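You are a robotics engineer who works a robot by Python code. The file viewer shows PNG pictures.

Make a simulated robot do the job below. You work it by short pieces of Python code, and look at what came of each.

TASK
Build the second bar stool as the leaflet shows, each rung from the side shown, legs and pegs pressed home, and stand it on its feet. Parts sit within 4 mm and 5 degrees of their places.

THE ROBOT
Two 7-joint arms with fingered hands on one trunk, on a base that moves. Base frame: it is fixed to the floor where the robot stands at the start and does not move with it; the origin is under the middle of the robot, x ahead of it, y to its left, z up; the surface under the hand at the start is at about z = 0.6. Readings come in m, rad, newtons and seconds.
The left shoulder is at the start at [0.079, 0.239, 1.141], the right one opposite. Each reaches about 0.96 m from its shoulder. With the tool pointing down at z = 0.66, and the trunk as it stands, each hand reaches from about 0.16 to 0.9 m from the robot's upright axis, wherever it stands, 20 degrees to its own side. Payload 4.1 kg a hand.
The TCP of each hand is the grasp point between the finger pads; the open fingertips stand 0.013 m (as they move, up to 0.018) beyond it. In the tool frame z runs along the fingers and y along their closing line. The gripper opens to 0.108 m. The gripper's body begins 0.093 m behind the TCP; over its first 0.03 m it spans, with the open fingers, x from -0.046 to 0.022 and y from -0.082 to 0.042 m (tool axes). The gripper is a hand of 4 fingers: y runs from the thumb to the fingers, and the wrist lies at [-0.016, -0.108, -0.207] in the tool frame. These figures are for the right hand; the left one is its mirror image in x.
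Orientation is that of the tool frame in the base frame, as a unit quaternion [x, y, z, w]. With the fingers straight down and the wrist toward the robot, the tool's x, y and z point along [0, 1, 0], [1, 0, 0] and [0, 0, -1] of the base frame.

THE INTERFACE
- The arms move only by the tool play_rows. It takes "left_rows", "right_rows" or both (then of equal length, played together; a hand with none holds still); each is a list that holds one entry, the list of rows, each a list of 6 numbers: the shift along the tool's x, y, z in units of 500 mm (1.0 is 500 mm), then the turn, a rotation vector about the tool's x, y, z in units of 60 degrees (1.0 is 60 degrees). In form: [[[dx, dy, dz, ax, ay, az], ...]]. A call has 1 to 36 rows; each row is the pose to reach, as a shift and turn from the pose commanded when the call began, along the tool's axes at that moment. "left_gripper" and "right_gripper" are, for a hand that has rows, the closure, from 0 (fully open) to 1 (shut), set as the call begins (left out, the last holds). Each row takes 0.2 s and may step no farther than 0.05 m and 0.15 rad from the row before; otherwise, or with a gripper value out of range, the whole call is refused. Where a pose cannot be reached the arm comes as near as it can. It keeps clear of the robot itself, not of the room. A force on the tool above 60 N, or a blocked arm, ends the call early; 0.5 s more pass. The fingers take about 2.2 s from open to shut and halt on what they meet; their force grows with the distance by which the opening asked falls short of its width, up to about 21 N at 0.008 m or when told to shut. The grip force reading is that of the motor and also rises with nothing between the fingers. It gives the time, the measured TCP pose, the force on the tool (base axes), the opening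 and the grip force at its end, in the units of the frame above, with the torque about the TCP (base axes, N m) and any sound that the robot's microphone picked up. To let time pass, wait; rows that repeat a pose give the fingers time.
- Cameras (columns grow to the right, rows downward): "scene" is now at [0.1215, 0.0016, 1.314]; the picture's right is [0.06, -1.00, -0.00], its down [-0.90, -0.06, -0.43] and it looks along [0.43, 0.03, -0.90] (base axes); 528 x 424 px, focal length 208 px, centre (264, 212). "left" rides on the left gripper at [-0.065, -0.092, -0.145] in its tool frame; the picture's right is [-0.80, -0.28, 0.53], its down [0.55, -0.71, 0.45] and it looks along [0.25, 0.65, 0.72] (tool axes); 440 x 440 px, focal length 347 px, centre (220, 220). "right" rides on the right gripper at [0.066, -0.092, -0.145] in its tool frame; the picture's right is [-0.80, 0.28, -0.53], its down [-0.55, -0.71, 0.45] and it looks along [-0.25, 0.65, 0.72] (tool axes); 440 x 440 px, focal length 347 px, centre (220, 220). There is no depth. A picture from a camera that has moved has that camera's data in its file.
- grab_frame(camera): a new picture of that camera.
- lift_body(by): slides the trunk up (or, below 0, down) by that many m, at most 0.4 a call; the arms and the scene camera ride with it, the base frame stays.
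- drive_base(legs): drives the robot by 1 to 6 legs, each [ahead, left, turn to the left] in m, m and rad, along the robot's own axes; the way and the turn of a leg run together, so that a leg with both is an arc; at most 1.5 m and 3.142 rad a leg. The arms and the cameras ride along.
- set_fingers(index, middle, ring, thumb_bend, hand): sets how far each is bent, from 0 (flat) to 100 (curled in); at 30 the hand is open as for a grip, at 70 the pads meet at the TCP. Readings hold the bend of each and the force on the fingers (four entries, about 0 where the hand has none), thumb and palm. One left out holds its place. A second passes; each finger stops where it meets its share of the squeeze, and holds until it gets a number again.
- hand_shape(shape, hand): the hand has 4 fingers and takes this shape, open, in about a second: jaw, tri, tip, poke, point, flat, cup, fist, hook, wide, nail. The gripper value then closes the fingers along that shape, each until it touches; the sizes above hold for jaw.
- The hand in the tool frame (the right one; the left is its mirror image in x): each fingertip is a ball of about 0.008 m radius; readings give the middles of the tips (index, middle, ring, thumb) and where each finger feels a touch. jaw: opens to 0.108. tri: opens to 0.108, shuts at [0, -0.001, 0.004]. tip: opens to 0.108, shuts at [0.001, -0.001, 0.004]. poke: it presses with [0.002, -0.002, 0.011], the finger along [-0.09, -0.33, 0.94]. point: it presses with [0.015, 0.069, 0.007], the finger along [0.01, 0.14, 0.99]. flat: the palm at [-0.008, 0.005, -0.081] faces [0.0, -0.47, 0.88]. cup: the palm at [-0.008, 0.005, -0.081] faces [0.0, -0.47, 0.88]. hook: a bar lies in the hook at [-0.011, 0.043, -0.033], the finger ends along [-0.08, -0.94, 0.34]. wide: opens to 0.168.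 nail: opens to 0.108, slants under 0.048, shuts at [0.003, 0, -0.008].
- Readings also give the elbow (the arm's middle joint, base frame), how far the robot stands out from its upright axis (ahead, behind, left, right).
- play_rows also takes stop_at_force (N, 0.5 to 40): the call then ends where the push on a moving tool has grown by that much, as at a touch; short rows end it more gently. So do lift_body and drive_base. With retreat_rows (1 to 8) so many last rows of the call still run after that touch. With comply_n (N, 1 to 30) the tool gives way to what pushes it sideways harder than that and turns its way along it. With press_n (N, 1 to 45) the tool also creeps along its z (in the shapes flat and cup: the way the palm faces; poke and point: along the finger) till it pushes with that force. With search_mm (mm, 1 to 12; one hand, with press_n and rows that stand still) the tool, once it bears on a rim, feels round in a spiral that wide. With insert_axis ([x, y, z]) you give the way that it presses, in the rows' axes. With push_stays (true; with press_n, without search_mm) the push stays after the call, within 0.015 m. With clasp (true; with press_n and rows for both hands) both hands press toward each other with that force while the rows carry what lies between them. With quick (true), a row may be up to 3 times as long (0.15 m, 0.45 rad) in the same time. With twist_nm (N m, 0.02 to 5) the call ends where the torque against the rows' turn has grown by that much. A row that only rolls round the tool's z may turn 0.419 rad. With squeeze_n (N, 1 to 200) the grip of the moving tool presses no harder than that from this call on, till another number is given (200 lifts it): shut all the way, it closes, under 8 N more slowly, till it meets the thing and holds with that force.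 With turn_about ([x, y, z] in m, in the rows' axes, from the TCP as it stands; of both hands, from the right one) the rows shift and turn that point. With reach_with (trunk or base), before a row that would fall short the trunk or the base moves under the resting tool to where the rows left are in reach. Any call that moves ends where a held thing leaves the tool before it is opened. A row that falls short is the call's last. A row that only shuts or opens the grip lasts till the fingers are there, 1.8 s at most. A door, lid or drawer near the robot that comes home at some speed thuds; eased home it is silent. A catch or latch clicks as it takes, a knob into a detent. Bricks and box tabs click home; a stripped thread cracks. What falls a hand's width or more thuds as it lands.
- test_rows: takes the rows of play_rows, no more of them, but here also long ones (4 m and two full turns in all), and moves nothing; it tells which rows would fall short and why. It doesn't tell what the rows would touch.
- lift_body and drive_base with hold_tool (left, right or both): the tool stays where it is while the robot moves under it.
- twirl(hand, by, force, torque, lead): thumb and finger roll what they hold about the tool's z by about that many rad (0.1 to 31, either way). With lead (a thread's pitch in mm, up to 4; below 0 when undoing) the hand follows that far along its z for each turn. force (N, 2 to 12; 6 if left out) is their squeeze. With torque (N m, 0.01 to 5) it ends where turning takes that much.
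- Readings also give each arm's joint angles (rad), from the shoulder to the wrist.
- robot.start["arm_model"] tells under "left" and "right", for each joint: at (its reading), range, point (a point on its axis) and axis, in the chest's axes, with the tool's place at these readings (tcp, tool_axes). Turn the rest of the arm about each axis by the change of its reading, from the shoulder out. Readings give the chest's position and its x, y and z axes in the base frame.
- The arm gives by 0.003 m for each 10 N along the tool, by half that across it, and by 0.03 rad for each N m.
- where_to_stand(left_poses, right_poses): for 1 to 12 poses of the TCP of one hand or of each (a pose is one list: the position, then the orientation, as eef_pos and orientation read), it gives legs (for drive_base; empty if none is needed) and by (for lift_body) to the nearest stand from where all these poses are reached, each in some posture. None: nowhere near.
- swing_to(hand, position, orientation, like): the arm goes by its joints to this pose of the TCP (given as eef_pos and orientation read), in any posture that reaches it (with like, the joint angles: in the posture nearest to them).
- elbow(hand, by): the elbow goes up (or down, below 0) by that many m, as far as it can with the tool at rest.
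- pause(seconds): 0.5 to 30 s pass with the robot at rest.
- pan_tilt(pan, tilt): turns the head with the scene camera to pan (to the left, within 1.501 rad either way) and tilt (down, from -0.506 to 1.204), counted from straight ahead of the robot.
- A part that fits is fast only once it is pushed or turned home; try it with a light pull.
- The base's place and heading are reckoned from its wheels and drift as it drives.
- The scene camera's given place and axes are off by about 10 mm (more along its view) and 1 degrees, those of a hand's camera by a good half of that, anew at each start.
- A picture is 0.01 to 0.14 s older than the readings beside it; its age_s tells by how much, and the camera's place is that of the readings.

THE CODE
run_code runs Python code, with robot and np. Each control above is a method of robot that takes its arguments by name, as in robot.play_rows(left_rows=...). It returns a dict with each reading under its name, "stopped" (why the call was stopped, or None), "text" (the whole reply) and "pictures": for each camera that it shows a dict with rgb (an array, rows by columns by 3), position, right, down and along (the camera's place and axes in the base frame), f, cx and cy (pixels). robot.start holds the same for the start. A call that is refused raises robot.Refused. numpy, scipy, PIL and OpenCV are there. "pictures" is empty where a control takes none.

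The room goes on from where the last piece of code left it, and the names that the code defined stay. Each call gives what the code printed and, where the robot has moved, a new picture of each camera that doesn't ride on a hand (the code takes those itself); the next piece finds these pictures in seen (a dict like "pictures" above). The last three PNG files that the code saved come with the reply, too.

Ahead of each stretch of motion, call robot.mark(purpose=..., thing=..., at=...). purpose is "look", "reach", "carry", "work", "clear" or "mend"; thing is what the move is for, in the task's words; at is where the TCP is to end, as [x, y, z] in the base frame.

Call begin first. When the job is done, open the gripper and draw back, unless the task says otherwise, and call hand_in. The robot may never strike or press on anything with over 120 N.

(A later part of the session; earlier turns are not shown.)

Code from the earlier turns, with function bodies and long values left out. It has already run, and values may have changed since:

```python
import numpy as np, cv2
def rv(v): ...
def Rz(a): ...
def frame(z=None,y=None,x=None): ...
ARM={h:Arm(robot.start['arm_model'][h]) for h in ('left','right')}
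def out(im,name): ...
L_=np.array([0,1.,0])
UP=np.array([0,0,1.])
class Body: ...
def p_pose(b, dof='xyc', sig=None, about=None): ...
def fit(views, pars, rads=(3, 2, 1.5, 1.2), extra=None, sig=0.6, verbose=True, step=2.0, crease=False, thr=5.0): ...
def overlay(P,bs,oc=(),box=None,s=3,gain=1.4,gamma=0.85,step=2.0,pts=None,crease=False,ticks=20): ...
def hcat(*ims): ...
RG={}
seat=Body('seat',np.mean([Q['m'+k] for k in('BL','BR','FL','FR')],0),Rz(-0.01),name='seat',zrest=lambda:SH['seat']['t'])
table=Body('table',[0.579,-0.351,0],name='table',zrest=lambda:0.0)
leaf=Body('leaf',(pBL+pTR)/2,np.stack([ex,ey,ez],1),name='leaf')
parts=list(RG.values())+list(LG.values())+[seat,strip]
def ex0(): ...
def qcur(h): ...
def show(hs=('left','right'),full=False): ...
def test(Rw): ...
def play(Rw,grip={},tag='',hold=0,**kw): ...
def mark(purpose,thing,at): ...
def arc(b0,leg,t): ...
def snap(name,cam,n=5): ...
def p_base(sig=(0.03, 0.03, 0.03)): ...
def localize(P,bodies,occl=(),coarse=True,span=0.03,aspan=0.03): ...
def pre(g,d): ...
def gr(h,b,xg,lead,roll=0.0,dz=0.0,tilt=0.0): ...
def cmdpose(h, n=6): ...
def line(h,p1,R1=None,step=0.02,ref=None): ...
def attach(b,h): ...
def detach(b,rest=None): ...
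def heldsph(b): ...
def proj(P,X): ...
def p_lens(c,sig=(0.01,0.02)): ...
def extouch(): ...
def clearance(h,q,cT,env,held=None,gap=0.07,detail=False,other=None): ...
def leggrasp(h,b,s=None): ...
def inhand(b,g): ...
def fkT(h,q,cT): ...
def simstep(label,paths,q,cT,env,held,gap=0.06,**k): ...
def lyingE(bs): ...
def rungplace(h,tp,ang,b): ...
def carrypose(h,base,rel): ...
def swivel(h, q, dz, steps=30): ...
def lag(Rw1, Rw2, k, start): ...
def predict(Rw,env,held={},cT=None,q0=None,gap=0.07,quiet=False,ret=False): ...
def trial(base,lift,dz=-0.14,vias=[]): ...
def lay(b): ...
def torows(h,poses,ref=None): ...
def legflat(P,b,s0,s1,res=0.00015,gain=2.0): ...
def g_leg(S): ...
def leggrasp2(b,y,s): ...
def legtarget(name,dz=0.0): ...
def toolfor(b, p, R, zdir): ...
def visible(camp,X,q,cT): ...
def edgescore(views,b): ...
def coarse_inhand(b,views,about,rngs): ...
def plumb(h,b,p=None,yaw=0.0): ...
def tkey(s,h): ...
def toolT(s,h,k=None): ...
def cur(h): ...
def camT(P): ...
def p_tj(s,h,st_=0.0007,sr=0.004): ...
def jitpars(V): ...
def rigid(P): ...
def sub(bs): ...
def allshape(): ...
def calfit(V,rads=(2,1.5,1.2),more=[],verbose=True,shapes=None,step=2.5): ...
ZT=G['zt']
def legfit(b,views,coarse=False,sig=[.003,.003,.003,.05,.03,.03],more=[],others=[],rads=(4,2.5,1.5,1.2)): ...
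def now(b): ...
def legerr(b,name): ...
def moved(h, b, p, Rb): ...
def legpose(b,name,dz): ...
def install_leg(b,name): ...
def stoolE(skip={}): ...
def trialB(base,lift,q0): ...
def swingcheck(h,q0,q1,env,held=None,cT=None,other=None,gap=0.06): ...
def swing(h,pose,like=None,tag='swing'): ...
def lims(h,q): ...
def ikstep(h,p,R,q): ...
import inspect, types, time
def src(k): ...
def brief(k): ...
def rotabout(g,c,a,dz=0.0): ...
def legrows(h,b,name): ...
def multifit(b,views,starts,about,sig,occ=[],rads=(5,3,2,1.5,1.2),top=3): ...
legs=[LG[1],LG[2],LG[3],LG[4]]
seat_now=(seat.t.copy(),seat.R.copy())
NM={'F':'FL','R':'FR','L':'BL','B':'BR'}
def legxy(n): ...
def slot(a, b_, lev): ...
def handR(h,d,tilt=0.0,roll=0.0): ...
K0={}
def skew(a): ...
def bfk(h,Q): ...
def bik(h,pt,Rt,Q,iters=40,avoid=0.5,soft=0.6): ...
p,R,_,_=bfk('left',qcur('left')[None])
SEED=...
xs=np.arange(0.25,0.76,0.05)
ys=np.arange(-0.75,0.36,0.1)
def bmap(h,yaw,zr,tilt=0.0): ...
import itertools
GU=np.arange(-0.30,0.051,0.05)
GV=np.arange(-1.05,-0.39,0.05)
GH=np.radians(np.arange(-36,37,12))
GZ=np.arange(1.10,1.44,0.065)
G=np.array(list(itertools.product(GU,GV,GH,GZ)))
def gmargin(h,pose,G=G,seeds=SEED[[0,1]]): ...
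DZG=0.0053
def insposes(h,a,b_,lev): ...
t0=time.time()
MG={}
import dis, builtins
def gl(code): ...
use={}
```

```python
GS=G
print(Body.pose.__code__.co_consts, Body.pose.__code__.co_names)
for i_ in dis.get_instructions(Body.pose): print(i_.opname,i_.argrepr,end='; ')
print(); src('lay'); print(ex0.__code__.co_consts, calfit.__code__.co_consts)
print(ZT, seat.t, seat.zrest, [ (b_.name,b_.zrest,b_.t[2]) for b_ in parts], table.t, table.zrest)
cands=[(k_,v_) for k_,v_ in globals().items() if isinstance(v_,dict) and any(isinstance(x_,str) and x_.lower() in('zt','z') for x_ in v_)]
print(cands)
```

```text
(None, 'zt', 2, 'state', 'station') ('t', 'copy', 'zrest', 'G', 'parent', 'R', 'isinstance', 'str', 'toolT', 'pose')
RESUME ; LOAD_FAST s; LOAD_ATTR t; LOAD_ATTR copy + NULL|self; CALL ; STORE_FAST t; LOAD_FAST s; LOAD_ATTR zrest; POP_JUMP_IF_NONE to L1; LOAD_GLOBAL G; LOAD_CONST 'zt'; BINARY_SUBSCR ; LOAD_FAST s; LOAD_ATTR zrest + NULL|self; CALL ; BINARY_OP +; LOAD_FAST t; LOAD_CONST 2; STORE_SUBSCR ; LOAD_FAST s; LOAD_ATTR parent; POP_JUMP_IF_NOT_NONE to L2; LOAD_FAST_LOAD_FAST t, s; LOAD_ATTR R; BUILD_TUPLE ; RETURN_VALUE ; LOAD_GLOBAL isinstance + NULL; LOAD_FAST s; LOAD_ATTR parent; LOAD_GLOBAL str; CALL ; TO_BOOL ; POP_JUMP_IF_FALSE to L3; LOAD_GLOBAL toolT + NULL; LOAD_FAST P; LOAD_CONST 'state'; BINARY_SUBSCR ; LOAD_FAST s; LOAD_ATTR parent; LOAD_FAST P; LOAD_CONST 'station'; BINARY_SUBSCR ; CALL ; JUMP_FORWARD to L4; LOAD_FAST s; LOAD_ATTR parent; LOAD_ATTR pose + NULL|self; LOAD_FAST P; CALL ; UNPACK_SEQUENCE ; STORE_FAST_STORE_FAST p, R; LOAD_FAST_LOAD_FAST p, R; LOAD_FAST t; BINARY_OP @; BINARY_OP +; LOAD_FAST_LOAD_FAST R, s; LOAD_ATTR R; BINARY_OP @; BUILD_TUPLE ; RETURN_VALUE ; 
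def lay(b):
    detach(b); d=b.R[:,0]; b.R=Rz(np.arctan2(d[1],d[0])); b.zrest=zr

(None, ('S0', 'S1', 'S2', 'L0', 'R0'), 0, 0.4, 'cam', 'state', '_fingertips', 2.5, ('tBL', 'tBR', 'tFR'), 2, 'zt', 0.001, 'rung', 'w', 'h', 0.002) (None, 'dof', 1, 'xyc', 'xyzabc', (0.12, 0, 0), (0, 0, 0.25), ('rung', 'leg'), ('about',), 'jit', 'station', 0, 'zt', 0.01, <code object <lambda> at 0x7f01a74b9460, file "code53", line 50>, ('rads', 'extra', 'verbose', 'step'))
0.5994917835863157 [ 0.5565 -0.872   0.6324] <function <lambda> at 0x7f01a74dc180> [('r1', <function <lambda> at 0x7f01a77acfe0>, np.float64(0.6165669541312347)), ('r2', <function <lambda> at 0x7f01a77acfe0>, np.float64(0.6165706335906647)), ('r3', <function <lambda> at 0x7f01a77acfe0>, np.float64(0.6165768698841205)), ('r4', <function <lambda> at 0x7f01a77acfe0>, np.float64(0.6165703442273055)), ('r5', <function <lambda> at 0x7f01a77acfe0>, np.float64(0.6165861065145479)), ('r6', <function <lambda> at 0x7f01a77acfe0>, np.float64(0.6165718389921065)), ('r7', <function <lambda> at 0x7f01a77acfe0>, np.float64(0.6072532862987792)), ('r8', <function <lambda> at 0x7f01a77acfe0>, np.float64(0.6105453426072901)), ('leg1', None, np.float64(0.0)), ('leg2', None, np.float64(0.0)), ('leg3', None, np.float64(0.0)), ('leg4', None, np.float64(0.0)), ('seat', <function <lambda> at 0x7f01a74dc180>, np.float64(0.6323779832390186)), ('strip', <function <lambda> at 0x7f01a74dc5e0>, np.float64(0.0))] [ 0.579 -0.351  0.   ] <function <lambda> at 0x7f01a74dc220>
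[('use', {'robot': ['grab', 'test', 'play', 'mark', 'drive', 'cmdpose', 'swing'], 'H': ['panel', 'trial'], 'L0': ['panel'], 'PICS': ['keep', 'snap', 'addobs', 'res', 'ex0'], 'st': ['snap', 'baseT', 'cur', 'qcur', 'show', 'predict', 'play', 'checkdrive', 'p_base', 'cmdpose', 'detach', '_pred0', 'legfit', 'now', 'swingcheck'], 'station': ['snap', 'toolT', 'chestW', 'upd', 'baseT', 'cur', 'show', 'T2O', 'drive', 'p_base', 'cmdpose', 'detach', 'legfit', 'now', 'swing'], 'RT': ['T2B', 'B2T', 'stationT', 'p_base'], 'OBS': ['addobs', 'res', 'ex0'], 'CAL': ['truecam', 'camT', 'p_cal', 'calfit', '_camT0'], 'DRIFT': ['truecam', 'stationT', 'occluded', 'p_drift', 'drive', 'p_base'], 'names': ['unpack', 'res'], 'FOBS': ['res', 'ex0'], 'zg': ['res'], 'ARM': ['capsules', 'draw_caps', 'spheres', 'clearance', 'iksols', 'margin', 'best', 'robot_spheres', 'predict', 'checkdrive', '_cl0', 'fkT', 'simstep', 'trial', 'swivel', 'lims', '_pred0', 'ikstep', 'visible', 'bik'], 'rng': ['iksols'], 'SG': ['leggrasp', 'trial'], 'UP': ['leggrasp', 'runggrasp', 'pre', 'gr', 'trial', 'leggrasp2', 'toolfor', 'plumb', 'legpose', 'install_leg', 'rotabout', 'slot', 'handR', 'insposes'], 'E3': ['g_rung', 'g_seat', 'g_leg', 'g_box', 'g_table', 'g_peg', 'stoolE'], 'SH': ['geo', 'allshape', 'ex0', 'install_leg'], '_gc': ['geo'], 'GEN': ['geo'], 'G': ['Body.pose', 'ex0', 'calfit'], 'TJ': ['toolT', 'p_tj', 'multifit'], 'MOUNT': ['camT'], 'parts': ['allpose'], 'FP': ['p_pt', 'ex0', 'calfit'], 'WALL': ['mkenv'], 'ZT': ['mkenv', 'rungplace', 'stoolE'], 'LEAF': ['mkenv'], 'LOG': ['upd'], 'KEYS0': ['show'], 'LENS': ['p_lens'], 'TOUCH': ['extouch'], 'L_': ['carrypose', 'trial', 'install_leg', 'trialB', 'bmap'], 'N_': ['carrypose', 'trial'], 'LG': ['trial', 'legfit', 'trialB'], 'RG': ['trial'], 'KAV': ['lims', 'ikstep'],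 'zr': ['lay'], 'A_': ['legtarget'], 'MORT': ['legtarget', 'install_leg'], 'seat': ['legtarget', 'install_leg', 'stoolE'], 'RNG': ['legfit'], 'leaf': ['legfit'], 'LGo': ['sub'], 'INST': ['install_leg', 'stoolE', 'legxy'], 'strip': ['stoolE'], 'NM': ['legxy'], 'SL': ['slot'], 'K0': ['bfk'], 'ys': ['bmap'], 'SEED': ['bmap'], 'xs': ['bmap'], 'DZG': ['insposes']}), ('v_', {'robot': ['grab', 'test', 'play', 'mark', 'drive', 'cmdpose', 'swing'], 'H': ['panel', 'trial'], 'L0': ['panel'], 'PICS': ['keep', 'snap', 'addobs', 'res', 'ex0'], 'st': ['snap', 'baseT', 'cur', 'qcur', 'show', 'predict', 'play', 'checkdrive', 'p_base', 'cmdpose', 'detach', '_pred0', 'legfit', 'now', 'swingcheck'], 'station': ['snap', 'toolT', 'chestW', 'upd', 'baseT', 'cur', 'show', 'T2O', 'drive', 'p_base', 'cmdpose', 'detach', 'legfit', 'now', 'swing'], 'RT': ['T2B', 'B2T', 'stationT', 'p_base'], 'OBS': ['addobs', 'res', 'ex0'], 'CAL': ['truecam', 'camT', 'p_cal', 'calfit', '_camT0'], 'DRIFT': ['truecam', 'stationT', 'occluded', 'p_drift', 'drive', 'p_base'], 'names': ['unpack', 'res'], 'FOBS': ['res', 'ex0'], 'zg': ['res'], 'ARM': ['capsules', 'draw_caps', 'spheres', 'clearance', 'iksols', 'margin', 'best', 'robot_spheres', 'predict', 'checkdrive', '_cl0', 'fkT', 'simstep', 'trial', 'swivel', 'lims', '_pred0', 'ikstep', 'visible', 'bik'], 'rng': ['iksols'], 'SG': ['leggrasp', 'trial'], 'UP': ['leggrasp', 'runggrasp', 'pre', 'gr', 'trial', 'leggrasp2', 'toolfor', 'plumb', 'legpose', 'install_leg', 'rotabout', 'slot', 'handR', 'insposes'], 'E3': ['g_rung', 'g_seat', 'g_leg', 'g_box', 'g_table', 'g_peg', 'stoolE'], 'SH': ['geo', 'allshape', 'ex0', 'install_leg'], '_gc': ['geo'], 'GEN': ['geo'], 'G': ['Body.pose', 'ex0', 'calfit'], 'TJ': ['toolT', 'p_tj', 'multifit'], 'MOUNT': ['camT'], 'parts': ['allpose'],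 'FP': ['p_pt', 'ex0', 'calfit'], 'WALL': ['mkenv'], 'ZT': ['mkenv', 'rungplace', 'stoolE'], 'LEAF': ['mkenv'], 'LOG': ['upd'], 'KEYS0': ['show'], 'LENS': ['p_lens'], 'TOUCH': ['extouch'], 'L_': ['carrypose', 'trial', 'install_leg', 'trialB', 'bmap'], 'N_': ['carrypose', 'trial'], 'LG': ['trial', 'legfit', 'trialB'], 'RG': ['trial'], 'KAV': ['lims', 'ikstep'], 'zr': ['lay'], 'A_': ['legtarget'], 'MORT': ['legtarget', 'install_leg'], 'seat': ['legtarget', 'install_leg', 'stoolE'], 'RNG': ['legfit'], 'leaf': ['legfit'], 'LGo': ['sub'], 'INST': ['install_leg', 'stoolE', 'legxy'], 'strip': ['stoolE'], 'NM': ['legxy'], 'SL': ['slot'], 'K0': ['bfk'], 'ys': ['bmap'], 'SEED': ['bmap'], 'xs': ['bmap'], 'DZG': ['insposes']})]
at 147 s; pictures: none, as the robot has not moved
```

```python
G={'zt':ZT}; zr=RG['r1'].zrest
print(seat.pose()[0], legxy('F'), RG['r1'].pose()[0], RG['r7'].pose(), RG['r8'].pose())
t0=time.time(); MG={}
for h in ARM:
    for pr in (['FL','RB'] if h=='right' else ['FR','LB']):
        for lev in (0,1): MG[(pr,lev)]=np.min([gmargin(h,p,GS) for p in insposes(h,pr[0],pr[1],lev)],0)
print(time.time()-t0)
for k,b_ in RG.items():
    for h in ARM: MG[(k,h)]=gmargin(h,gr(h,b_,0.115,1,dz=DZG),GS)
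print(time.time()-t0)
def tops(keys,n=6,mask=None):
    m=np.min([MG[k] for k in keys],0)
    if mask is not None: m=np.where(mask,m,-1)
    for i in np.argsort(-m)[:n]: print('   %.2f'%m[i],'u %.2f v %.2f hd %.0f z %.3f'%(GS[i,0],GS[i,1],np.degrees(GS[i,2]),GS[i,3]),[round(float(MG[k][i]),2) for k in keys])
for lev in (0,1):
    print('level',lev,'all four insertions'); tops([(p,lev) for p in ('FL','RB','FR','LB')])
    print(' right'); tops([(p,lev) for p in ('FL','RB')]+[(r,'right') for r in (('r3','r4') if lev else ('r1','r2'))])
    print(' left r5 r6'); tops([(p,lev) for p in ('FR','LB')]+[(r,'left') for r in ('r5','r6')])
    print(' left r7 r8'); tops([(p,lev) for p in ('FR','LB')]+[(r,'left') for r in ('r7','r8')])
```

```text
[ 0.5565 -0.872   0.6306] [ 0.425  -0.872   0.6306] [ 0.528  -0.4645  0.6092] (array([ 0.3301, -0.0629,  0.6092]), array([[ 1.    ,  0.0048,  0.    ],
       [-0.0048,  1.    ,  0.    ],
       [ 0.    ,  0.    ,  1.    ]])) (array([ 0.3313, -0.1363,  0.6092]), array([[ 1.    , -0.0019,  0.    ],
       [ 0.0019,  1.    ,  0.    ],
       [ 0.    ,  0.    ,  1.    ]]))
103.72750329971313
125.81167888641357
level 0 all four insertions
   0.40 u -0.15 v -0.90 hd 0 z 1.425 [0.43, 0.41, 0.4, 0.65]
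   0.39 u -0.10 v -0.95 hd 24 z 1.425 [0.39, 0.49, 0.42, 0.39]
   0.38 u -0.10 v -0.85 hd -12 z 1.425 [0.44, 0.46, 0.38, 0.49]
   0.38 u -0.10 v -0.90 hd 0 z 1.425 [0.38, 0.61, 0.4, 0.59]
   0.38 u -0.20 v -0.90 hd 0 z 1.360 [0.38, 0.44, 0.38, 0.57]
   0.38 u -0.15 v -1.00 hd 12 z 1.425 [0.38, 0.49, 0.5, 0.43]
 right
   0.57 u -0.20 v -0.40 hd 24 z 1.230 [0.57, 0.74, 0.68, 0.93]
   0.55 u -0.25 v -0.40 hd 24 z 1.165 [0.55, 0.65, 0.73, 0.91]
   0.52 u -0.25 v -0.45 hd 36 z 1.230 [0.52, 0.68, 0.6, 0.88]
   0.51 u -0.25 v -0.40 hd 36 z 1.230 [0.51, 0.53, 0.69, 0.94]
   0.51 u -0.10 v -0.40 hd 12 z 1.295 [0.58, 0.85, 0.51, 0.75]
   0.51 u -0.25 v -0.40 hd 36 z 1.165 [0.51, 0.59, 0.93, 0.9]
 left r5 r6
   0.42 u 0.05 v -0.90 hd -24 z 1.425 [0.42, 0.5, 0.42, 0.6]
   0.40 u 0.05 v -0.95 hd -24 z 1.425 [0.4, 0.41, 0.44, 0.65]
   0.38 u -0.00 v -0.95 hd 0 z 1.360 [0.38, 0.45, 0.4, 0.73]
   0.38 u -0.00 v -0.85 hd -36 z 1.425 [0.38, 0.45, 0.4, 0.6]
   0.37 u 0.05 v -0.95 hd 12 z 1.360 [0.39, 0.45, 0.37, 0.67]
   0.37 u -0.05 v -0.95 hd -12 z 1.360 [0.37, 0.46, 0.42, 0.8]
 left r7 r8
   0.16 u -0.30 v -0.50 hd -36 z 1.230 [0.16, 0.33, 0.44, 0.55]
   0.15 u -0.20 v -0.50 hd -36 z 1.360 [0.15, 0.33, 0.17, 0.32]
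   0.15 u -0.25 v -0.50 hd -36 z 1.295 [0.15, 0.3, 0.37, 0.49]
   0.13 u -0.30 v -0.55 hd -36 z 1.230 [0.13, 0.34, 0.29, 0.47]
   0.13 u -0.25 v -0.55 hd -36 z 1.295 [0.13, 0.31, 0.21, 0.41]
   0.11 u -0.30 v -0.60 hd -24 z 1.165 [0.11, 0.28, 0.34, 0.52]
level 1 all four insertions
   0.30 u -0.25 v -0.80 hd 0 z 1.425 [0.33, 0.56, 0.3, 0.37]
   0.30 u -0.25 v -0.85 hd 0 z 1.425 [0.3, 0.51, 0.3, 0.41]
   0.27 u -0.25 v -0.75 hd 0 z 1.425 [0.37, 0.64, 0.27, 0.35]
   0.27 u -0.25 v -0.90 hd 12 z 1.425 [0.27, 0.46, 0.29, 0.36]
   0.27 u -0.25 v -0.85 hd 12 z 1.425 [0.3, 0.49, 0.3, 0.27]
   0.27 u -0.30 v -0.90 hd 0 z 1.360 [0.31, 0.39, 0.27, 0.44]
 right
   0.50 u -0.30 v -0.40 hd 24 z 1.230 [0.5, 0.52, 0.62, 0.89]
   0.49 u -0.30 v -0.40 hd 24 z 1.165 [0.49, 0.55, 0.87, 0.74]
   0.48 u -0.30 v -0.40 hd 36 z 1.230 [0.48, 0.55, 0.83, 0.86]
   0.47 u -0.25 v -0.40 hd 24 z 1.295 [0.47, 0.73, 0.5, 0.78]
   0.47 u -0.30 v -0.40 hd 36 z 1.295 [0.47, 0.49, 0.53, 0.82]
   0.47 u -0.20 v -0.40 hd 36 z 1.360 [0.47, 0.6, 0.51, 0.72]
 left r5 r6
   0.14 u -0.30 v -0.95 hd -24 z 1.100 [0.14, 0.33, 0.36, 0.58]
   0.08 u -0.30 v -0.95 hd -24 z 1.165 [0.08, 0.32, 0.24, 0.71]
   0.08 u -0.30 v -0.85 hd -36 z 1.100 [0.08, 0.19, 0.37, 0.56]
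   0.05 u -0.30 v -0.90 hd -36 z 1.100 [0.05, 0.22, 0.38, 0.54]
   0.05 u -0.30 v -0.80 hd -36 z 1.100 [0.05, 0.17, 0.36, 0.53]
   0.04 u -0.30 v -0.85 hd -36 z 1.165 [0.04, 0.17, 0.38, 0.68]
 left r7 r8
   0.09 u -0.30 v -0.60 hd -12 z 1.100 [0.09, 0.32, 0.38, 0.48]
   0.08 u -0.30 v -0.65 hd -12 z 1.100 [0.08, 0.36, 0.19, 0.43]
   0.07 u -0.20 v -0.65 hd 12 z 1.100 [0.07, 0.37, 0.32, 0.49]
   0.07 u -0.25 v -0.65 hd 0 z 1.100 [0.07, 0.37, 0.3, 0.49]
   0.07 u -0.20 v -0.70 hd 12 z 1.100 [0.07, 0.42, 0.08, 0.38]
   0.07 u -0.15 v -0.65 hd 24 z 1.100 [0.07, 0.18, 0.29, 0.47]
at 147 s; pictures: none, as the robot has not moved
```

```python
def handR(h,d,tilt=0.0,lead=1):
    # fingers down, index (lead 1) or ring finger (lead -1) toward d, wrist leaning back against d by tilt
    sg=(1 if h=='right' else -1)*lead
    return frame(z=-UP,x=sg*d)@rv([0,sg*tilt,0])
def insposes(h,a,b_,lev,lead=1):
    e,d=slot(a,b_,lev); R=handR(h,d,0,lead); Rp=handR(h,d,np.radians(15),lead); y=R[:,1]; k=0 if lead>0 else 0.022
    return [(e-d*0.15+UP*DZG,R),(e-d*(0.033+k)+UP*DZG,R),(e-d*(0.185+k)-y*0.023+UP*0.002,Rp),(e-d*(0.03+k)-y*0.023+UP*0.002,Rp)]
def pegpose(h,a,b_,lev,tilt=30,dz=0.0):
    e,d=slot(a,b_,lev); return e+d*0.2345+UP*(0.0097+0.018+dz),handR(h,-d,np.radians(tilt),1)
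t0=time.time()
for h,prs in (('left',['FL','RB']),('right',['FR','LB'])):
    for pr in prs:
        for lev in (0,1): MG[(pr,lev,h)]=np.min([gmargin(h,p,GS) for p in insposes(h,pr[0],pr[1],lev,-1)[:3]],0)
for k,b_ in RG.items():
    for h in ARM: MG[(k,h,-1)]=gmargin(h,gr(h,b_,0.115,-1,dz=DZG),GS)
for h,prs in (('left',['FL','RB']),('right',['FR','LB'])):
    for pr in prs:
        for lev in (0,1): MG[('peg',pr,lev)]=np.minimum(gmargin(h,pegpose(h,pr[0],pr[1],lev),GS),gmargin(h,pegpose(h,pr[0],pr[1],lev,dz=0.04),GS))
print(time.time()-t0)
for lev in (0,1):
    print('pegs level',lev); tops([('peg',p,lev) for p in ('FL','RB','FR','LB')],5)
    print(' left only'); tops([('peg',p,lev) for p in ('FL','RB')],3)
    print(' right only'); tops([('peg',p,lev) for p in ('FR','LB')],3)
```

```text
118.87068915367126
pegs level 0
   0.65 u 0.05 v -0.80 hd 0 z 1.295 [0.65, 0.68, 0.66, 0.87]
   0.64 u -0.00 v -0.95 hd 0 z 1.230 [0.79, 0.64, 0.65, 0.65]
   0.64 u -0.00 v -0.90 hd 0 z 1.230 [0.74, 0.64, 0.65, 0.7]
   0.62 u -0.00 v -0.75 hd 0 z 1.165 [0.62, 0.63, 0.73, 0.77]
   0.61 u -0.00 v -0.85 hd 0 z 1.230 [0.71, 0.61, 0.68, 0.73]
 left only
   0.84 u 0.05 v -0.95 hd -36 z 1.425 [0.87, 0.84]
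   0.83 u -0.00 v -1.05 hd -12 z 1.230 [0.84, 0.83]
   0.82 u 0.05 v -1.00 hd -36 z 1.360 [0.82, 0.85]
 right only
   0.86 u 0.05 v -0.75 hd 36 z 1.425 [0.9, 0.86]
   0.84 u 0.05 v -0.65 hd 12 z 1.295 [0.84, 0.92]
   0.82 u 0.05 v -0.70 hd 12 z 1.360 [0.86, 0.82]
pegs level 1
   0.63 u -0.00 v -0.80 hd 0 z 1.360 [0.63, 0.67, 0.68, 0.83]
   0.63 u -0.00 v -0.85 hd 0 z 1.360 [0.64, 0.73, 0.63, 0.82]
   0.62 u -0.05 v -0.90 hd 0 z 1.165 [0.64, 0.66, 0.63, 0.62]
   0.62 u -0.05 v -0.90 hd 0 z 1.230 [0.72, 0.62, 0.72, 0.62]
   0.60 u -0.00 v -0.70 hd 0 z 1.295 [0.6, 0.61, 0.67, 0.67]
 left only
   0.80 u 0.05 v -1.05 hd 0 z 1.425 [0.8, 0.83]
   0.78 u -0.05 v -1.00 hd -24 z 1.360 [0.78, 0.9]
   0.78 u -0.00 v -1.05 hd -12 z 1.425 [0.87, 0.78]
 right only
   0.82 u -0.05 v -0.75 hd 24 z 1.425 [0.82, 0.83]
   0.81 u -0.00 v -0.70 hd 12 z 1.425 [0.81, 0.86]
   0.78 u 0.05 v -0.65 hd 0 z 1.425 [0.78, 0.79]
at 147 s; pictures: none, as the robot has not moved
```

```python
OPT={'FL':[('right',1),('left',-1)],'RB':[('right',1),('left',-1)],'FR':[('left',1),('right',-1)],'LB':[('left',1),('right',-1)]}
def mins(pr,lev,h,lead): return MG[(pr,lev)] if lead==1 else MG[(pr,lev,h)]
def mpick(r,h,lead): return MG[(r,h)] if lead==1 else MG[(r,h,-1)]
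for lev in (0,1):
    print('level',lev)
    for pr in OPT:
        for h,lead in OPT[pr]:
            o=[]
            for r in RG:
                m=np.minimum(mins(pr,lev,h,lead),mpick(r,h,lead)); o.append('%s %.2f'%(r,m.max()))
            print(' ',pr,h,lead,'alone %.2f'%mins(pr,lev,h,lead).max(),' '.join(o))
# single stand (u,v,heading) with the trunk free
nz=len(GZ)
def anyz(m): return m.reshape(-1,nz).max(1)
GB=GS[::nz,:3]
for lev in (0,1):
    res_=[]
    for combo in itertools.product(*[OPT[p] for p in OPT]):
        mi=np.min([mins(p,lev,*c) for p,c in zip(OPT,combo)],0); i=np.argmax(mi)
        res_.append((mi[i],combo,GS[i]))
    for x in sorted(res_,key=lambda x:-x[0])[:8]: print(lev,'%.2f'%x[0],x[1],x[2].round(2))
```

```text
level 0
  FL right 1 alone 1.00 r1 0.57 r2 0.68 r3 0.68 r4 0.73 r5 0.51 r6 0.50 r7 -0.15 r8 0.08
  FL left -1 alone 0.95 r1 0.61 r2 0.67 r3 0.67 r4 0.72 r5 0.55 r6 0.63 r7 0.48 r8 0.51
  RB right 1 alone 1.00 r1 0.81 r2 0.86 r3 0.80 r4 0.78 r5 0.55 r6 0.58 r7 -0.15 r8 0.08
  RB left -1 alone 0.95 r1 0.71 r2 0.76 r3 0.76 r4 0.78 r5 0.71 r6 0.72 r7 0.46 r8 0.56
  FR left 1 alone 0.67 r1 -1.00 r2 0.10 r3 0.10 r4 0.32 r5 0.42 r6 0.57 r7 0.16 r8 0.20
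  FR right -1 alone 0.91 r1 0.19 r2 0.24 r3 0.24 r4 0.27 r5 0.50 r6 0.68 r7 0.19 r8 0.27
  LB left 1 alone 0.85 r1 0.19 r2 0.33 r3 0.33 r4 0.38 r5 0.51 r6 0.81 r7 0.33 r8 0.37
  LB right -1 alone 0.94 r1 0.31 r2 0.38 r3 0.41 r4 0.45 r5 0.57 r6 0.88 r7 0.29 r8 0.41
level 1
  FL right 1 alone 0.87 r1 0.48 r2 0.51 r3 0.51 r4 0.52 r5 0.41 r6 0.29 r7 -0.15 r8 0.06
  FL left -1 alone 0.75 r1 0.56 r2 0.56 r3 0.57 r4 0.59 r5 0.51 r6 0.47 r7 0.48 r8 0.49
  RB right 1 alone 0.96 r1 0.67 r2 0.72 r3 0.72 r4 0.73 r5 0.54 r6 0.48 r7 -0.15 r8 0.08
  RB left -1 alone 0.85 r1 0.63 r2 0.68 r3 0.70 r4 0.73 r5 0.62 r6 0.51 r7 0.48 r8 0.52
  FR left 1 alone 0.46 r1 0.14 r2 0.14 r3 0.14 r4 0.14 r5 0.14 r6 0.42 r7 0.14 r8 0.14
  FR right -1 alone 0.71 r1 0.20 r2 0.20 r3 0.20 r4 0.20 r5 0.20 r6 0.60 r7 0.20 r8 0.20
  LB left 1 alone 0.72 r1 0.12 r2 0.17 r3 0.28 r4 0.36 r5 0.42 r6 0.60 r7 0.36 r8 0.38
  LB right -1 alone 0.84 r1 -1.00 r2 0.06 r3 0.11 r4 0.24 r5 0.50 r6 0.74 r7 0.10 r8 0.21
0 0.61 (('right', 1), ('right', 1), ('right', -1), ('right', -1)) [-0.2  -0.7   0.42  1.42]
0 0.57 (('left', -1), ('left', -1), ('left', 1), ('left', 1)) [-0.3  -1.05 -0.42  1.36]
0 0.48 (('left', -1), ('right', 1), ('right', -1), ('left', 1)) [-0.15 -0.9   0.    1.36]
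0 0.48 (('right', 1), ('right', 1), ('right', -1), ('left', 1)) [-0.15 -0.8   0.    1.42]
0 0.47 (('left', -1), ('left', -1), ('right', -1), ('left', 1)) [-0.25 -1.05  0.21  1.16]
0 0.47 (('left', -1), ('right', 1), ('left', 1), ('left', 1)) [-0.   -1.    0.63  1.42]
0 0.46 (('left', -1), ('right', 1), ('right', -1), ('right', -1)) [-0.15 -1.05  0.63  1.36]
0 0.43 (('left', -1), ('right', 1), ('left', 1), ('right', -1)) [-0.1  -1.05  0.63  1.36]
1 0.46 (('left', -1), ('right', 1), ('right', -1), ('right', -1)) [-0.25 -0.9   0.21  1.42]
1 0.45 (('left', -1), ('right', 1), ('right', -1), ('left', 1)) [-0.25 -0.9   0.    1.42]
1 0.43 (('left', -1), ('left', -1), ('right', -1), ('left', 1)) [-0.25 -0.95  0.    1.36]
1 0.42 (('right', 1), ('right', 1), ('right', -1), ('right', -1)) [-0.3  -0.7   0.21  1.42]
1 0.39 (('left', -1), ('left', -1), ('left', 1), ('left', 1)) [-0.3  -1.05 -0.21  1.42]
1 0.38 (('left', -1), ('left', -1), ('right', -1), ('right', -1)) [-0.25 -0.95  0.21  1.16]
1 0.37 (('left', -1), ('right', 1), ('left', 1), ('right', -1)) [-0.3  -0.8   0.21  1.1 ]
1 0.36 (('left', -1), ('right', 1), ('left', 1), ('left', 1)) [-0.25 -1.05  0.21  1.42]
at 147 s; pictures: none, as the robot has not moved
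```

```python
for h in ARM:
    for u_ in (0.33,0.45,0.61):
        MG[('pegpick',h,u_)]=np.max([gmargin(h,(np.array([u_,-0.575,ZT+0.035]),handR(h,Rz(a_)@(L_ if h=='right' else -L_),np.radians(30))),GS) for a_ in np.radians([0,45,90] if h=='right' else [0,-45,-90])],0)
def bestopt(pr,lev,rs):
    o=[np.minimum(mins(pr,lev,h,l),mpick(r,h,l)) for h,l in OPT[pr] for r in rs]; lab=[(h,l,r) for h,l in OPT[pr] for r in rs]
    return np.max(o,0),np.argmax(o,0),lab
def pegsall(lev): return np.min([MG[('peg',p,lev)] for p in OPT]+[MG[('pegpick','right',0.33)],MG[('pegpick','right',0.45)],MG[('pegpick','left',0.61)],MG[('pegpick','left',0.45)]],0)
def report(title,terms,n=5,same_z=True):
    print(title)
    if same_z:
        m=np.min([t[0] for t in terms],0)
        for i in np.argsort(-m)[:n]: print('  %.2f'%m[i],GS[i].round(2),[('%.2f'%t[0][i],t[2][t[1][i]] if t[2] else '') for t in terms])
    else:
        m=np.min([anyz(t[0]) for t in terms],0)
        for i in np.argsort(-m)[:n]:
            js=[i*nz+np.argmax(t[0][i*nz:(i+1)*nz]) for t in terms]
            print('  %.2f'%m[i],GB[i].round(2),[('%.2f z%.2f'%(t[0][j],GS[j,3]),t[2][t[1][j]] if t[2] else '') for t,j in zip(terms,js)])
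T0=[bestopt('LB',0,['r5']),bestopt('FR',0,['r6']),bestopt('FL',0,['r4','r2']),bestopt('RB',0,['r4','r2'])]
P0=(pegsall(0),None,None); P1=(pegsall(1),None,None)
report('level 0 rungs, one stand',T0); report('level 0 rungs + pegs, one stand',T0+[P0]); report('same, trunk free',T0+[P0],same_z=False)
report('level 0 high',T0[:2]); report('level 0 low + pegs',T0[2:]+[P0]); report('level 0 high + pegs',T0[:2]+[P0])
def insonly(pr,lev):
    o=[mins(pr,lev,h,l) for h,l in OPT[pr]]; return np.max(o,0),np.argmax(o,0),OPT[pr]
report('level 1 high + pegs',[insonly('LB',1),insonly('FR',1),P1],same_z=False)
report('level 1 low + picks r7 r8',[bestopt('FL',1,['r3']),bestopt('RB',1,['r1']),(MG[('r7','left')],None,None),(MG[('r8','right',-1)],None,None)])
report('level 1 high with r7 r8, one stand',[bestopt('LB',1,['r7']),bestopt('FR',1,['r8'])])
```

```text
level 0 rungs, one stand
  0.40 [-0.05 -0.8  -0.42  1.36] [('0.40', ('left', 1, 'r5')), ('0.49', ('right', -1, 'r6')), ('0.44', ('left', -1, 'r4')), ('0.40', ('left', -1, 'r4'))]
  0.39 [ 0.05 -0.9  -0.42  1.42] [('0.42', ('left', 1, 'r5')), ('0.42', ('left', 1, 'r6')), ('0.39', ('left', -1, 'r2')), ('0.39', ('left', -1, 'r2'))]
  0.38 [-0.   -0.95  0.    1.36] [('0.40', ('left', 1, 'r5')), ('0.38', ('left', 1, 'r6')), ('0.55', ('left', -1, 'r4')), ('0.39', ('left', -1, 'r4'))]
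  0.38 [-0.05 -0.8  -0.63  1.36] [('0.38', ('left', 1, 'r5')), ('0.39', ('right', -1, 'r6')), ('0.44', ('left', -1, 'r4')), ('0.60', ('left', -1, 'r2'))]
  0.37 [-0.1  -0.75 -0.63  1.36] [('0.38', ('left', 1, 'r5')), ('0.37', ('right', -1, 'r6')), ('0.44', ('left', -1, 'r4')), ('0.53', ('left', -1, 'r4'))]
level 0 rungs + pegs, one stand
  0.19 [-0.   -0.85  0.    1.23] [('0.32', ('right', -1, 'r5')), ('0.20', ('right', -1, 'r6')), ('0.24', ('left', -1, 'r4')), ('0.19', ('left', -1, 'r4')), ('0.37', '')]
  0.16 [-0.   -0.85  0.    1.3 ] [('0.29', ('left', 1, 'r5')), ('0.36', ('right', -1, 'r6')), ('0.39', ('left', -1, 'r4')), ('0.16', ('left', -1, 'r4')), ('0.22', '')]
  0.15 [-0.   -0.8  -0.21  1.23] [('0.25', ('right', -1, 'r5')), ('0.24', ('right', -1, 'r6')), ('0.15', ('left', -1, 'r4')), ('0.26', ('left', -1, 'r4')), ('0.28', '')]
  0.14 [-0.   -0.95  0.21  1.16] [('0.32', ('right', -1, 'r5')), ('0.17', ('right', -1, 'r6')), ('0.14', ('left', -1, 'r4')), ('0.28', ('left', -1, 'r4')), ('0.39', '')]
  0.13 [ 0.05 -0.85  0.    1.3 ] [('0.26', ('right', -1, 'r5')), ('0.29', ('right', -1, 'r6')), ('0.39', ('left', -1, 'r4')), ('0.13', ('left', -1, 'r4')), ('0.29', '')]
same, trunk free
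  0.36 [-0.05 -0.9   0.  ] [('0.36 z1.29', ('left', 1, 'r5')), ('0.44 z1.36', ('right', -1, 'r6')), ('0.58 z1.36', ('left', -1, 'r4')), ('0.41 z1.10', ('left', -1, 'r4')), ('0.36 z1.10', '')]
  0.35 [-0.   -0.8  -0.21] [('0.38 z1.36', ('left', 1, 'r5')), ('0.53 z1.36', ('right', -1, 'r6')), ('0.40 z1.36', ('left', -1, 'r4')), ('0.35 z1.10', ('left', -1, 'r2')), ('0.40 z1.10', '')]
  0.34 [-0.  -0.9  0. ] [('0.34 z1.36', ('left', 1, 'r5')), ('0.42 z1.36', ('right', -1, 'r6')), ('0.56 z1.36', ('left', -1, 'r4')), ('0.37 z1.10', ('left', -1, 'r4')), ('0.38 z1.10', '')]
  0.33 [-0.   -1.    0.21] [('0.37 z1.29', ('left', 1, 'r5')), ('0.45 z1.42', ('left', 1, 'r6')), ('0.38 z1.29', ('left', -1, 'r4')), ('0.40 z1.10', ('left', -1, 'r4')), ('0.33 z1.10', '')]
  0.31 [-0.   -0.95  0.21] [('0.37 z1.10', ('right', -1, 'r5')), ('0.40 z1.42', ('left', 1, 'r6')), ('0.56 z1.36', ('left', -1, 'r4')), ('0.31 z1.10', ('left', -1, 'r4')), ('0.39 z1.17', '')]
level 0 high
  0.50 [ 0.05 -0.7   0.63  1.42] [('0.54', ('right', -1, 'r5')), ('0.50', ('right', -1, 'r6'))]
  0.49 [ 0.05 -0.75  0.63  1.42] [('0.51', ('right', -1, 'r5')), ('0.49', ('right', -1, 'r6'))]
  0.49 [ 0.05 -0.8   0.63  1.42] [('0.49', ('right', -1, 'r5')), ('0.49', ('right', -1, 'r6'))]
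  0.49 [-0.   -0.7   0.63  1.42] [('0.54', ('right', -1, 'r5')), ('0.49', ('right', -1, 'r6'))]
  0.48 [ 0.05 -0.7   0.42  1.42] [('0.54', ('right', -1, 'r5')), ('0.48', ('right', -1, 'r6'))]
level 0 low + pegs
  0.23 [ 0.05 -0.95  0.21  1.23] [('0.23', ('left', -1, 'r4')), ('0.25', ('left', -1, 'r4')), ('0.32', '')]
  0.22 [-0.   -0.8  -0.21  1.16] [('0.22', ('left', -1, 'r4')), ('0.30', ('left', -1, 'r4')), ('0.36', '')]
  0.22 [ 0.05 -0.9   0.    1.23] [('0.22', ('left', -1, 'r4')), ('0.27', ('left', -1, 'r4')), ('0.26', '')]
  0.22 [-0.   -0.9   0.    1.23] [('0.29', ('left', -1, 'r4')), ('0.31', ('left', -1, 'r4')), ('0.22', '')]
  0.20 [-0.05 -0.85  0.    1.16] [('0.20', ('left', -1, 'r4')), ('0.25', ('left', -1, 'r4')), ('0.37', '')]
level 0 high + pegs
  0.30 [ 0.05 -0.9   0.21  1.3 ] [('0.30', ('right', -1, 'r5')), ('0.31', ('right', -1, 'r6')), ('0.34', '')]
  0.26 [ 0.05 -0.8   0.    1.36] [('0.36', ('left', 1, 'r5')), ('0.38', ('right', -1, 'r6')), ('0.26', '')]
  0.26 [ 0.05 -0.85  0.    1.3 ] [('0.26', ('right', -1, 'r5')), ('0.29', ('right', -1, 'r6')), ('0.29', '')]
  0.24 [-0.05 -0.9   0.    1.16] [('0.27', ('right', -1, 'r5')), ('0.24', ('right', -1, 'r6')), ('0.28', '')]
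  0.24 [-0.  -0.8  0.   1.3] [('0.39', ('right', -1, 'r5')), ('0.28', ('right', -1, 'r6')), ('0.24', '')]
level 1 high + pegs
  0.28 [-0.   -0.8  -0.21] [('0.42 z1.10', ('right', -1)), ('0.28 z1.42', ('right', -1)), ('0.36 z1.10', '')]
  0.27 [-0.   -0.85 -0.21] [('0.39 z1.10', ('right', -1)), ('0.27 z1.42', ('right', -1)), ('0.30 z1.10', '')]
  0.26 [-0.05 -0.8   0.  ] [('0.46 z1.42', ('right', -1)), ('0.26 z1.42', ('right', -1)), ('0.52 z1.17', '')]
  0.25 [-0.05 -0.9   0.  ] [('0.46 z1.10', ('right', -1)), ('0.25 z1.36', ('right', -1)), ('0.36 z1.10', '')]
  0.25 [-0.   -0.85  0.  ] [('0.45 z1.10', ('right', -1)), ('0.25 z1.42', ('right', -1)), ('0.48 z1.10', '')]
level 1 low + picks r7 r8
  0.28 [-0.2  -0.4   0.21  1.1 ] [('0.28', ('right', 1, 'r3')), ('0.62', ('right', 1, 'r1')), ('0.34', ''), ('0.40', '')]
  0.23 [-0.2  -0.4   0.42  1.1 ] [('0.23', ('right', 1, 'r3')), ('0.53', ('right', 1, 'r1')), ('0.23', ''), ('0.78', '')]
  0.21 [-0.15 -0.4   0.    1.1 ] [('0.21', ('right', 1, 'r3')), ('0.58', ('right', 1, 'r1')), ('0.29', ''), ('0.26', '')]
  0.16 [-0.15 -0.4   0.21  1.16] [('0.16', ('right', 1, 'r3')), ('0.53', ('right', 1, 'r1')), ('0.36', ''), ('0.46', '')]
  0.15 [-0.15 -0.4   0.21  1.1 ] [('0.15', ('right', 1, 'r3')), ('0.56', ('right', 1, 'r1')), ('0.27', ''), ('0.61', '')]
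level 1 high with r7 r8, one stand
  0.09 [-0.3  -0.6  -0.21  1.1 ] [('0.32', ('left', 1, 'r7')), ('0.09', ('left', 1, 'r8'))]
  0.08 [-0.3  -0.65 -0.21  1.1 ] [('0.19', ('left', 1, 'r7')), ('0.08', ('left', 1, 'r8'))]
  0.07 [-0.2  -0.65  0.21  1.1 ] [('0.32', ('left', 1, 'r7')), ('0.07', ('left', 1, 'r8'))]
  0.07 [-0.25 -0.65  0.    1.1 ] [('0.30', ('left', 1, 'r7')), ('0.07', ('left', 1, 'r8'))]
  0.07 [-0.2  -0.7   0.21  1.1 ] [('0.08', ('left', 1, 'r7')), ('0.07', ('left', 1, 'r8'))]
at 147 s; pictures: none, as the robot has not moved
```

```python
seat.t,seat.R=seat_now[0].copy(),seat_now[1].copy()
cL=cur('left'); cR=cur('right')
mark('work','light pull on the two legs',cL[0]+UP*0.004)
play({'left':[pre(cL,0.0025),pre(cL,0.0048),pre(cL,0.0048)],'right':[pre(cR,0.002),pre(cR,0.004),pre(cR,0.004)]},tag='pull BL FR')
show(); print(cur('left')[0]-cL[0],cur('right')[0]-cR[0])
```

```text
t=148.1 stopped=None base [-0.126 -0.846  0.128] chest z 1.160 | left_touch: [[-0.0088, 0.0134, 0.0016], [0.0101, 0.0128, 0.0015], [0.0282, 0.0156, 0.0007], [0.0019, -0.02, 0.0006]] | right_touch: [[0.0082, 0.0154, 0.0012], [-0.0124, 0.0165, 0.0045], [-0.0265, 0.0168, 0.0], [-0.0018, -0.018, 0.0011]] | left joints allow a turn about the tool's z of: [0.349, -1.571] | right joints allow a turn about the tool's z of: [3.142, -3.316]
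  left p [ 0.6547 -0.7867  0.8624] F [-1.7 -0.4 -8.8] M [-0.   -0.03 -0.02] gap 0.0256 grip 21.0 ff [8.5, 3.6, 3.3, 0.0, 17.8, 0.1] q [ 0.73  0.14 -0.15  1.07  1.63 -0.8   0.22]
  right p [ 0.4648 -0.9601  0.8598] F [-2.3  0.4 -6.8] M [-0.01 -0.07 -0.03] gap 0.0285 grip 21.2 ff [9.2, 5.1, 2.5, 0.0, 18.0, 0.1] q [-0.04  0.5  -0.09  2.05  1.45 -0.59  0.62]
[ 0.0011 -0.0008  0.001 ] [ 0.0015 -0.0008  0.0029]
at 148 s; pictures: scene
```

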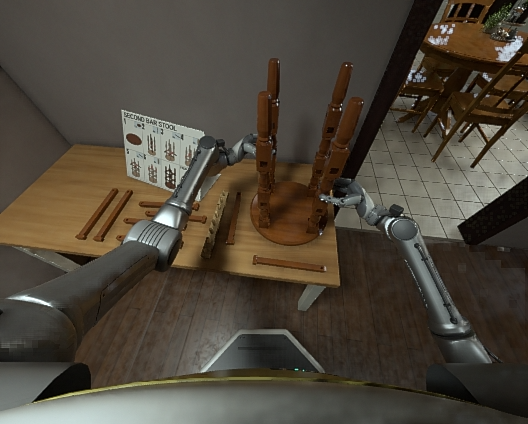

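```python
cL=cur('left'); cR=cur('right'); Cc=seat.t.copy()
ang=np.radians(45)-np.arctan2(seat.R[1,0],seat.R[0,0])
n=14; f=np.linspace(0,1,n+1)[1:]; f=0.5*f+0.5*(3*f**2-2*f**3)
RwRot={'left':[rotabout(cL,Cc,ang*t,0.003*t) for t in f],'right':[rotabout(cR,Cc,ang*t,0.003*t) for t in f]}
test(RwRot)
mark('work','seat with legs turned so the rung holes face the hands',RwRot['left'][-1][0])
play(RwRot,tag='turn seat')
show()
seat.R=Rz(np.radians(45))
S31=snap('S31','scene'); R31=snap('R31','right'); L31=snap('L31','left')
out(overlay(S31,[seat]+legs,box=(200,40,420,280),s=4),'a.png')
```

```text
test: every row is in reach
t=151.9 stopped=None base [-0.126 -0.846  0.128] chest z 1.161 | left_touch: [[-0.0103, 0.0148, -0.0059], [0.0091, 0.0097, -0.0004], [0.0271, 0.018, -0.0001], [0.0008, -0.018, -0.0047]] | right_touch: [[0.0093, 0.0166, 0.0024], [-0.0094, 0.0164, 0.0015], [-0.0275, 0.0191, -0.0004], [-0.0021, -0.0167, 0.0011]] | left joints allow a turn about the tool's z of: [6.283, -0.175] | right joints allow a turn about the tool's z of: [1.745, -0.175]
  left p [ 0.5659 -0.7422  0.8651] F [ 4.7 -8.5 -3. ] M [ 0.1  -0.02  0.17] gap 0.0209 grip 20.7 ff [7.8, 2.5, 5.6, 0.0, 19.0, 0.0] q [ 0.87  0.68 -1.26  1.87  2.58  1.07  0.06]
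  right p [ 0.5564 -0.9935  0.8622] F [ -2.3   8.3 -11.3] M [-0.04  0.03  0.13] gap 0.0272 grip 21.0 ff [11.4, 4.8, 4.2, 0.0, 15.4, 0.0] q [ 0.75  0.55 -0.06  0.78  2.05 -1.69 -0.1 ]
at 152 s; pictures: scene, a.png
```

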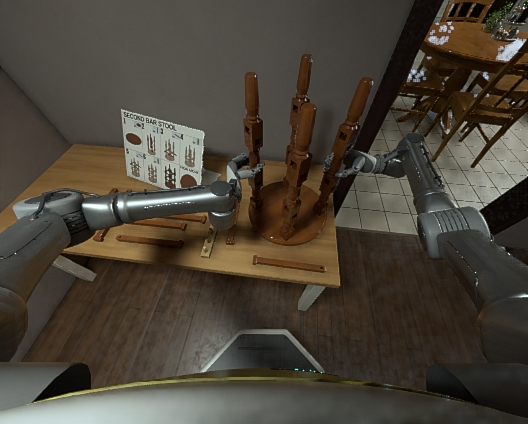

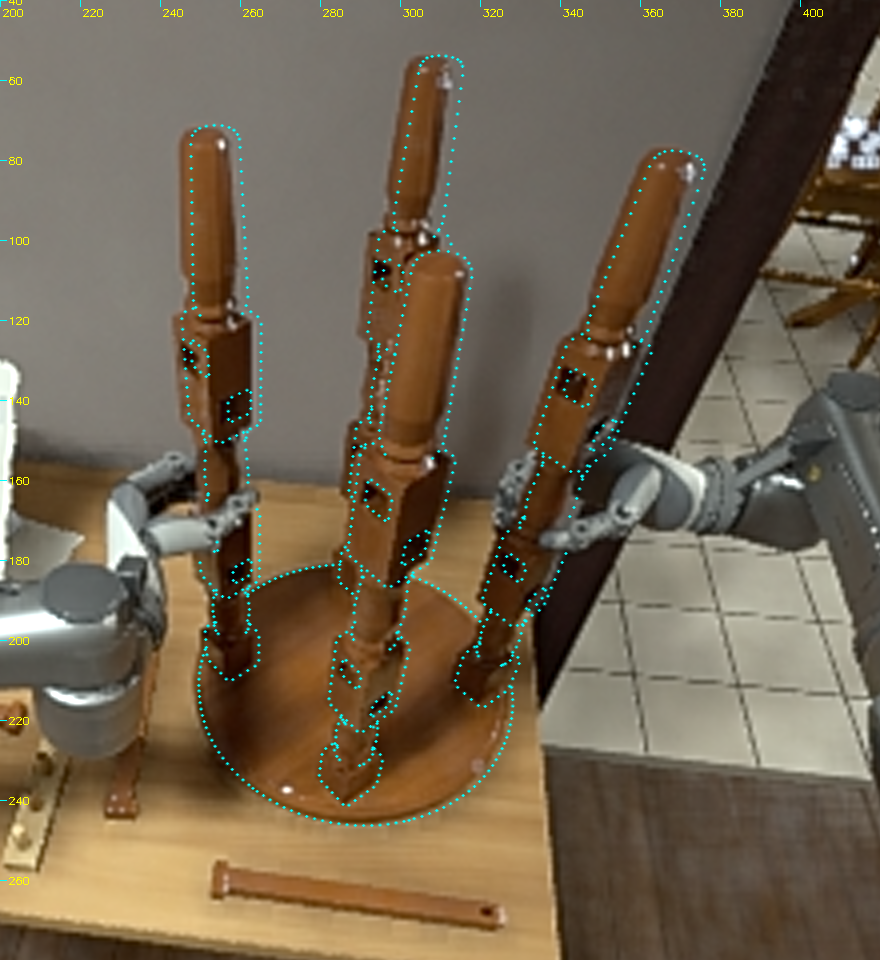

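```python
seat.t=seat.t+np.array([0.001,0.005,0])
V=[(S31,[seat]+legs,[leaf]),(R31,legs,[]),(L31,legs,[])]
fit(V[:1],[p_pose(seat,'xyc',sig=[.01,.01,.05])]+jitpars(V[:1]),rads=(4,3,2,1.5))
sk=(seat.t.copy(),seat.R.copy())
fit(V,[p_pose(seat,'xyabc',sig=[.01,.01,.02,.02,.05])]+jitpars(V),rads=(4,3,2,1.5,1.2))
print(seat.pose())
seat.t,seat.R=sk
out(overlay(S31,[seat]+legs,box=(200,40,420,280),s=3),'a.png')
out(hcat(overlay(R31,legs,box=(0,0,440,440),s=1.5),overlay(L31,legs,box=(0,0,440,440),s=1.5)),'b.png')
for k in NM: print(k,legxy(k))
```

```text
S31 n=819 med=0.20
   seat:xyc [-1.9  1.  22.2] +- [0.6 0.6 1.2]
S31 n=794 med=0.18 | R31 n=1165 med=0.39 | L31 n=985 med=0.22
   seat:xyabc [ 1.4  0.3 -0.4 -1.7 -0.3] +- [0.5 0.5 0.8 1.  1. ]
(array([ 0.5569, -0.8656,  0.6306]), array([[ 0.6914, -0.7224, -0.0017],
       [ 0.7224,  0.6914,  0.0004],
       [ 0.0009, -0.0015,  1.    ]]))
F [ 0.4241 -0.8689  0.6306]
R [ 0.5585 -0.9974  0.6306]
L [ 0.5527 -0.7345  0.6306]
B [ 0.6871 -0.863   0.6306]
at 152 s; pictures: a.png, b.png
```

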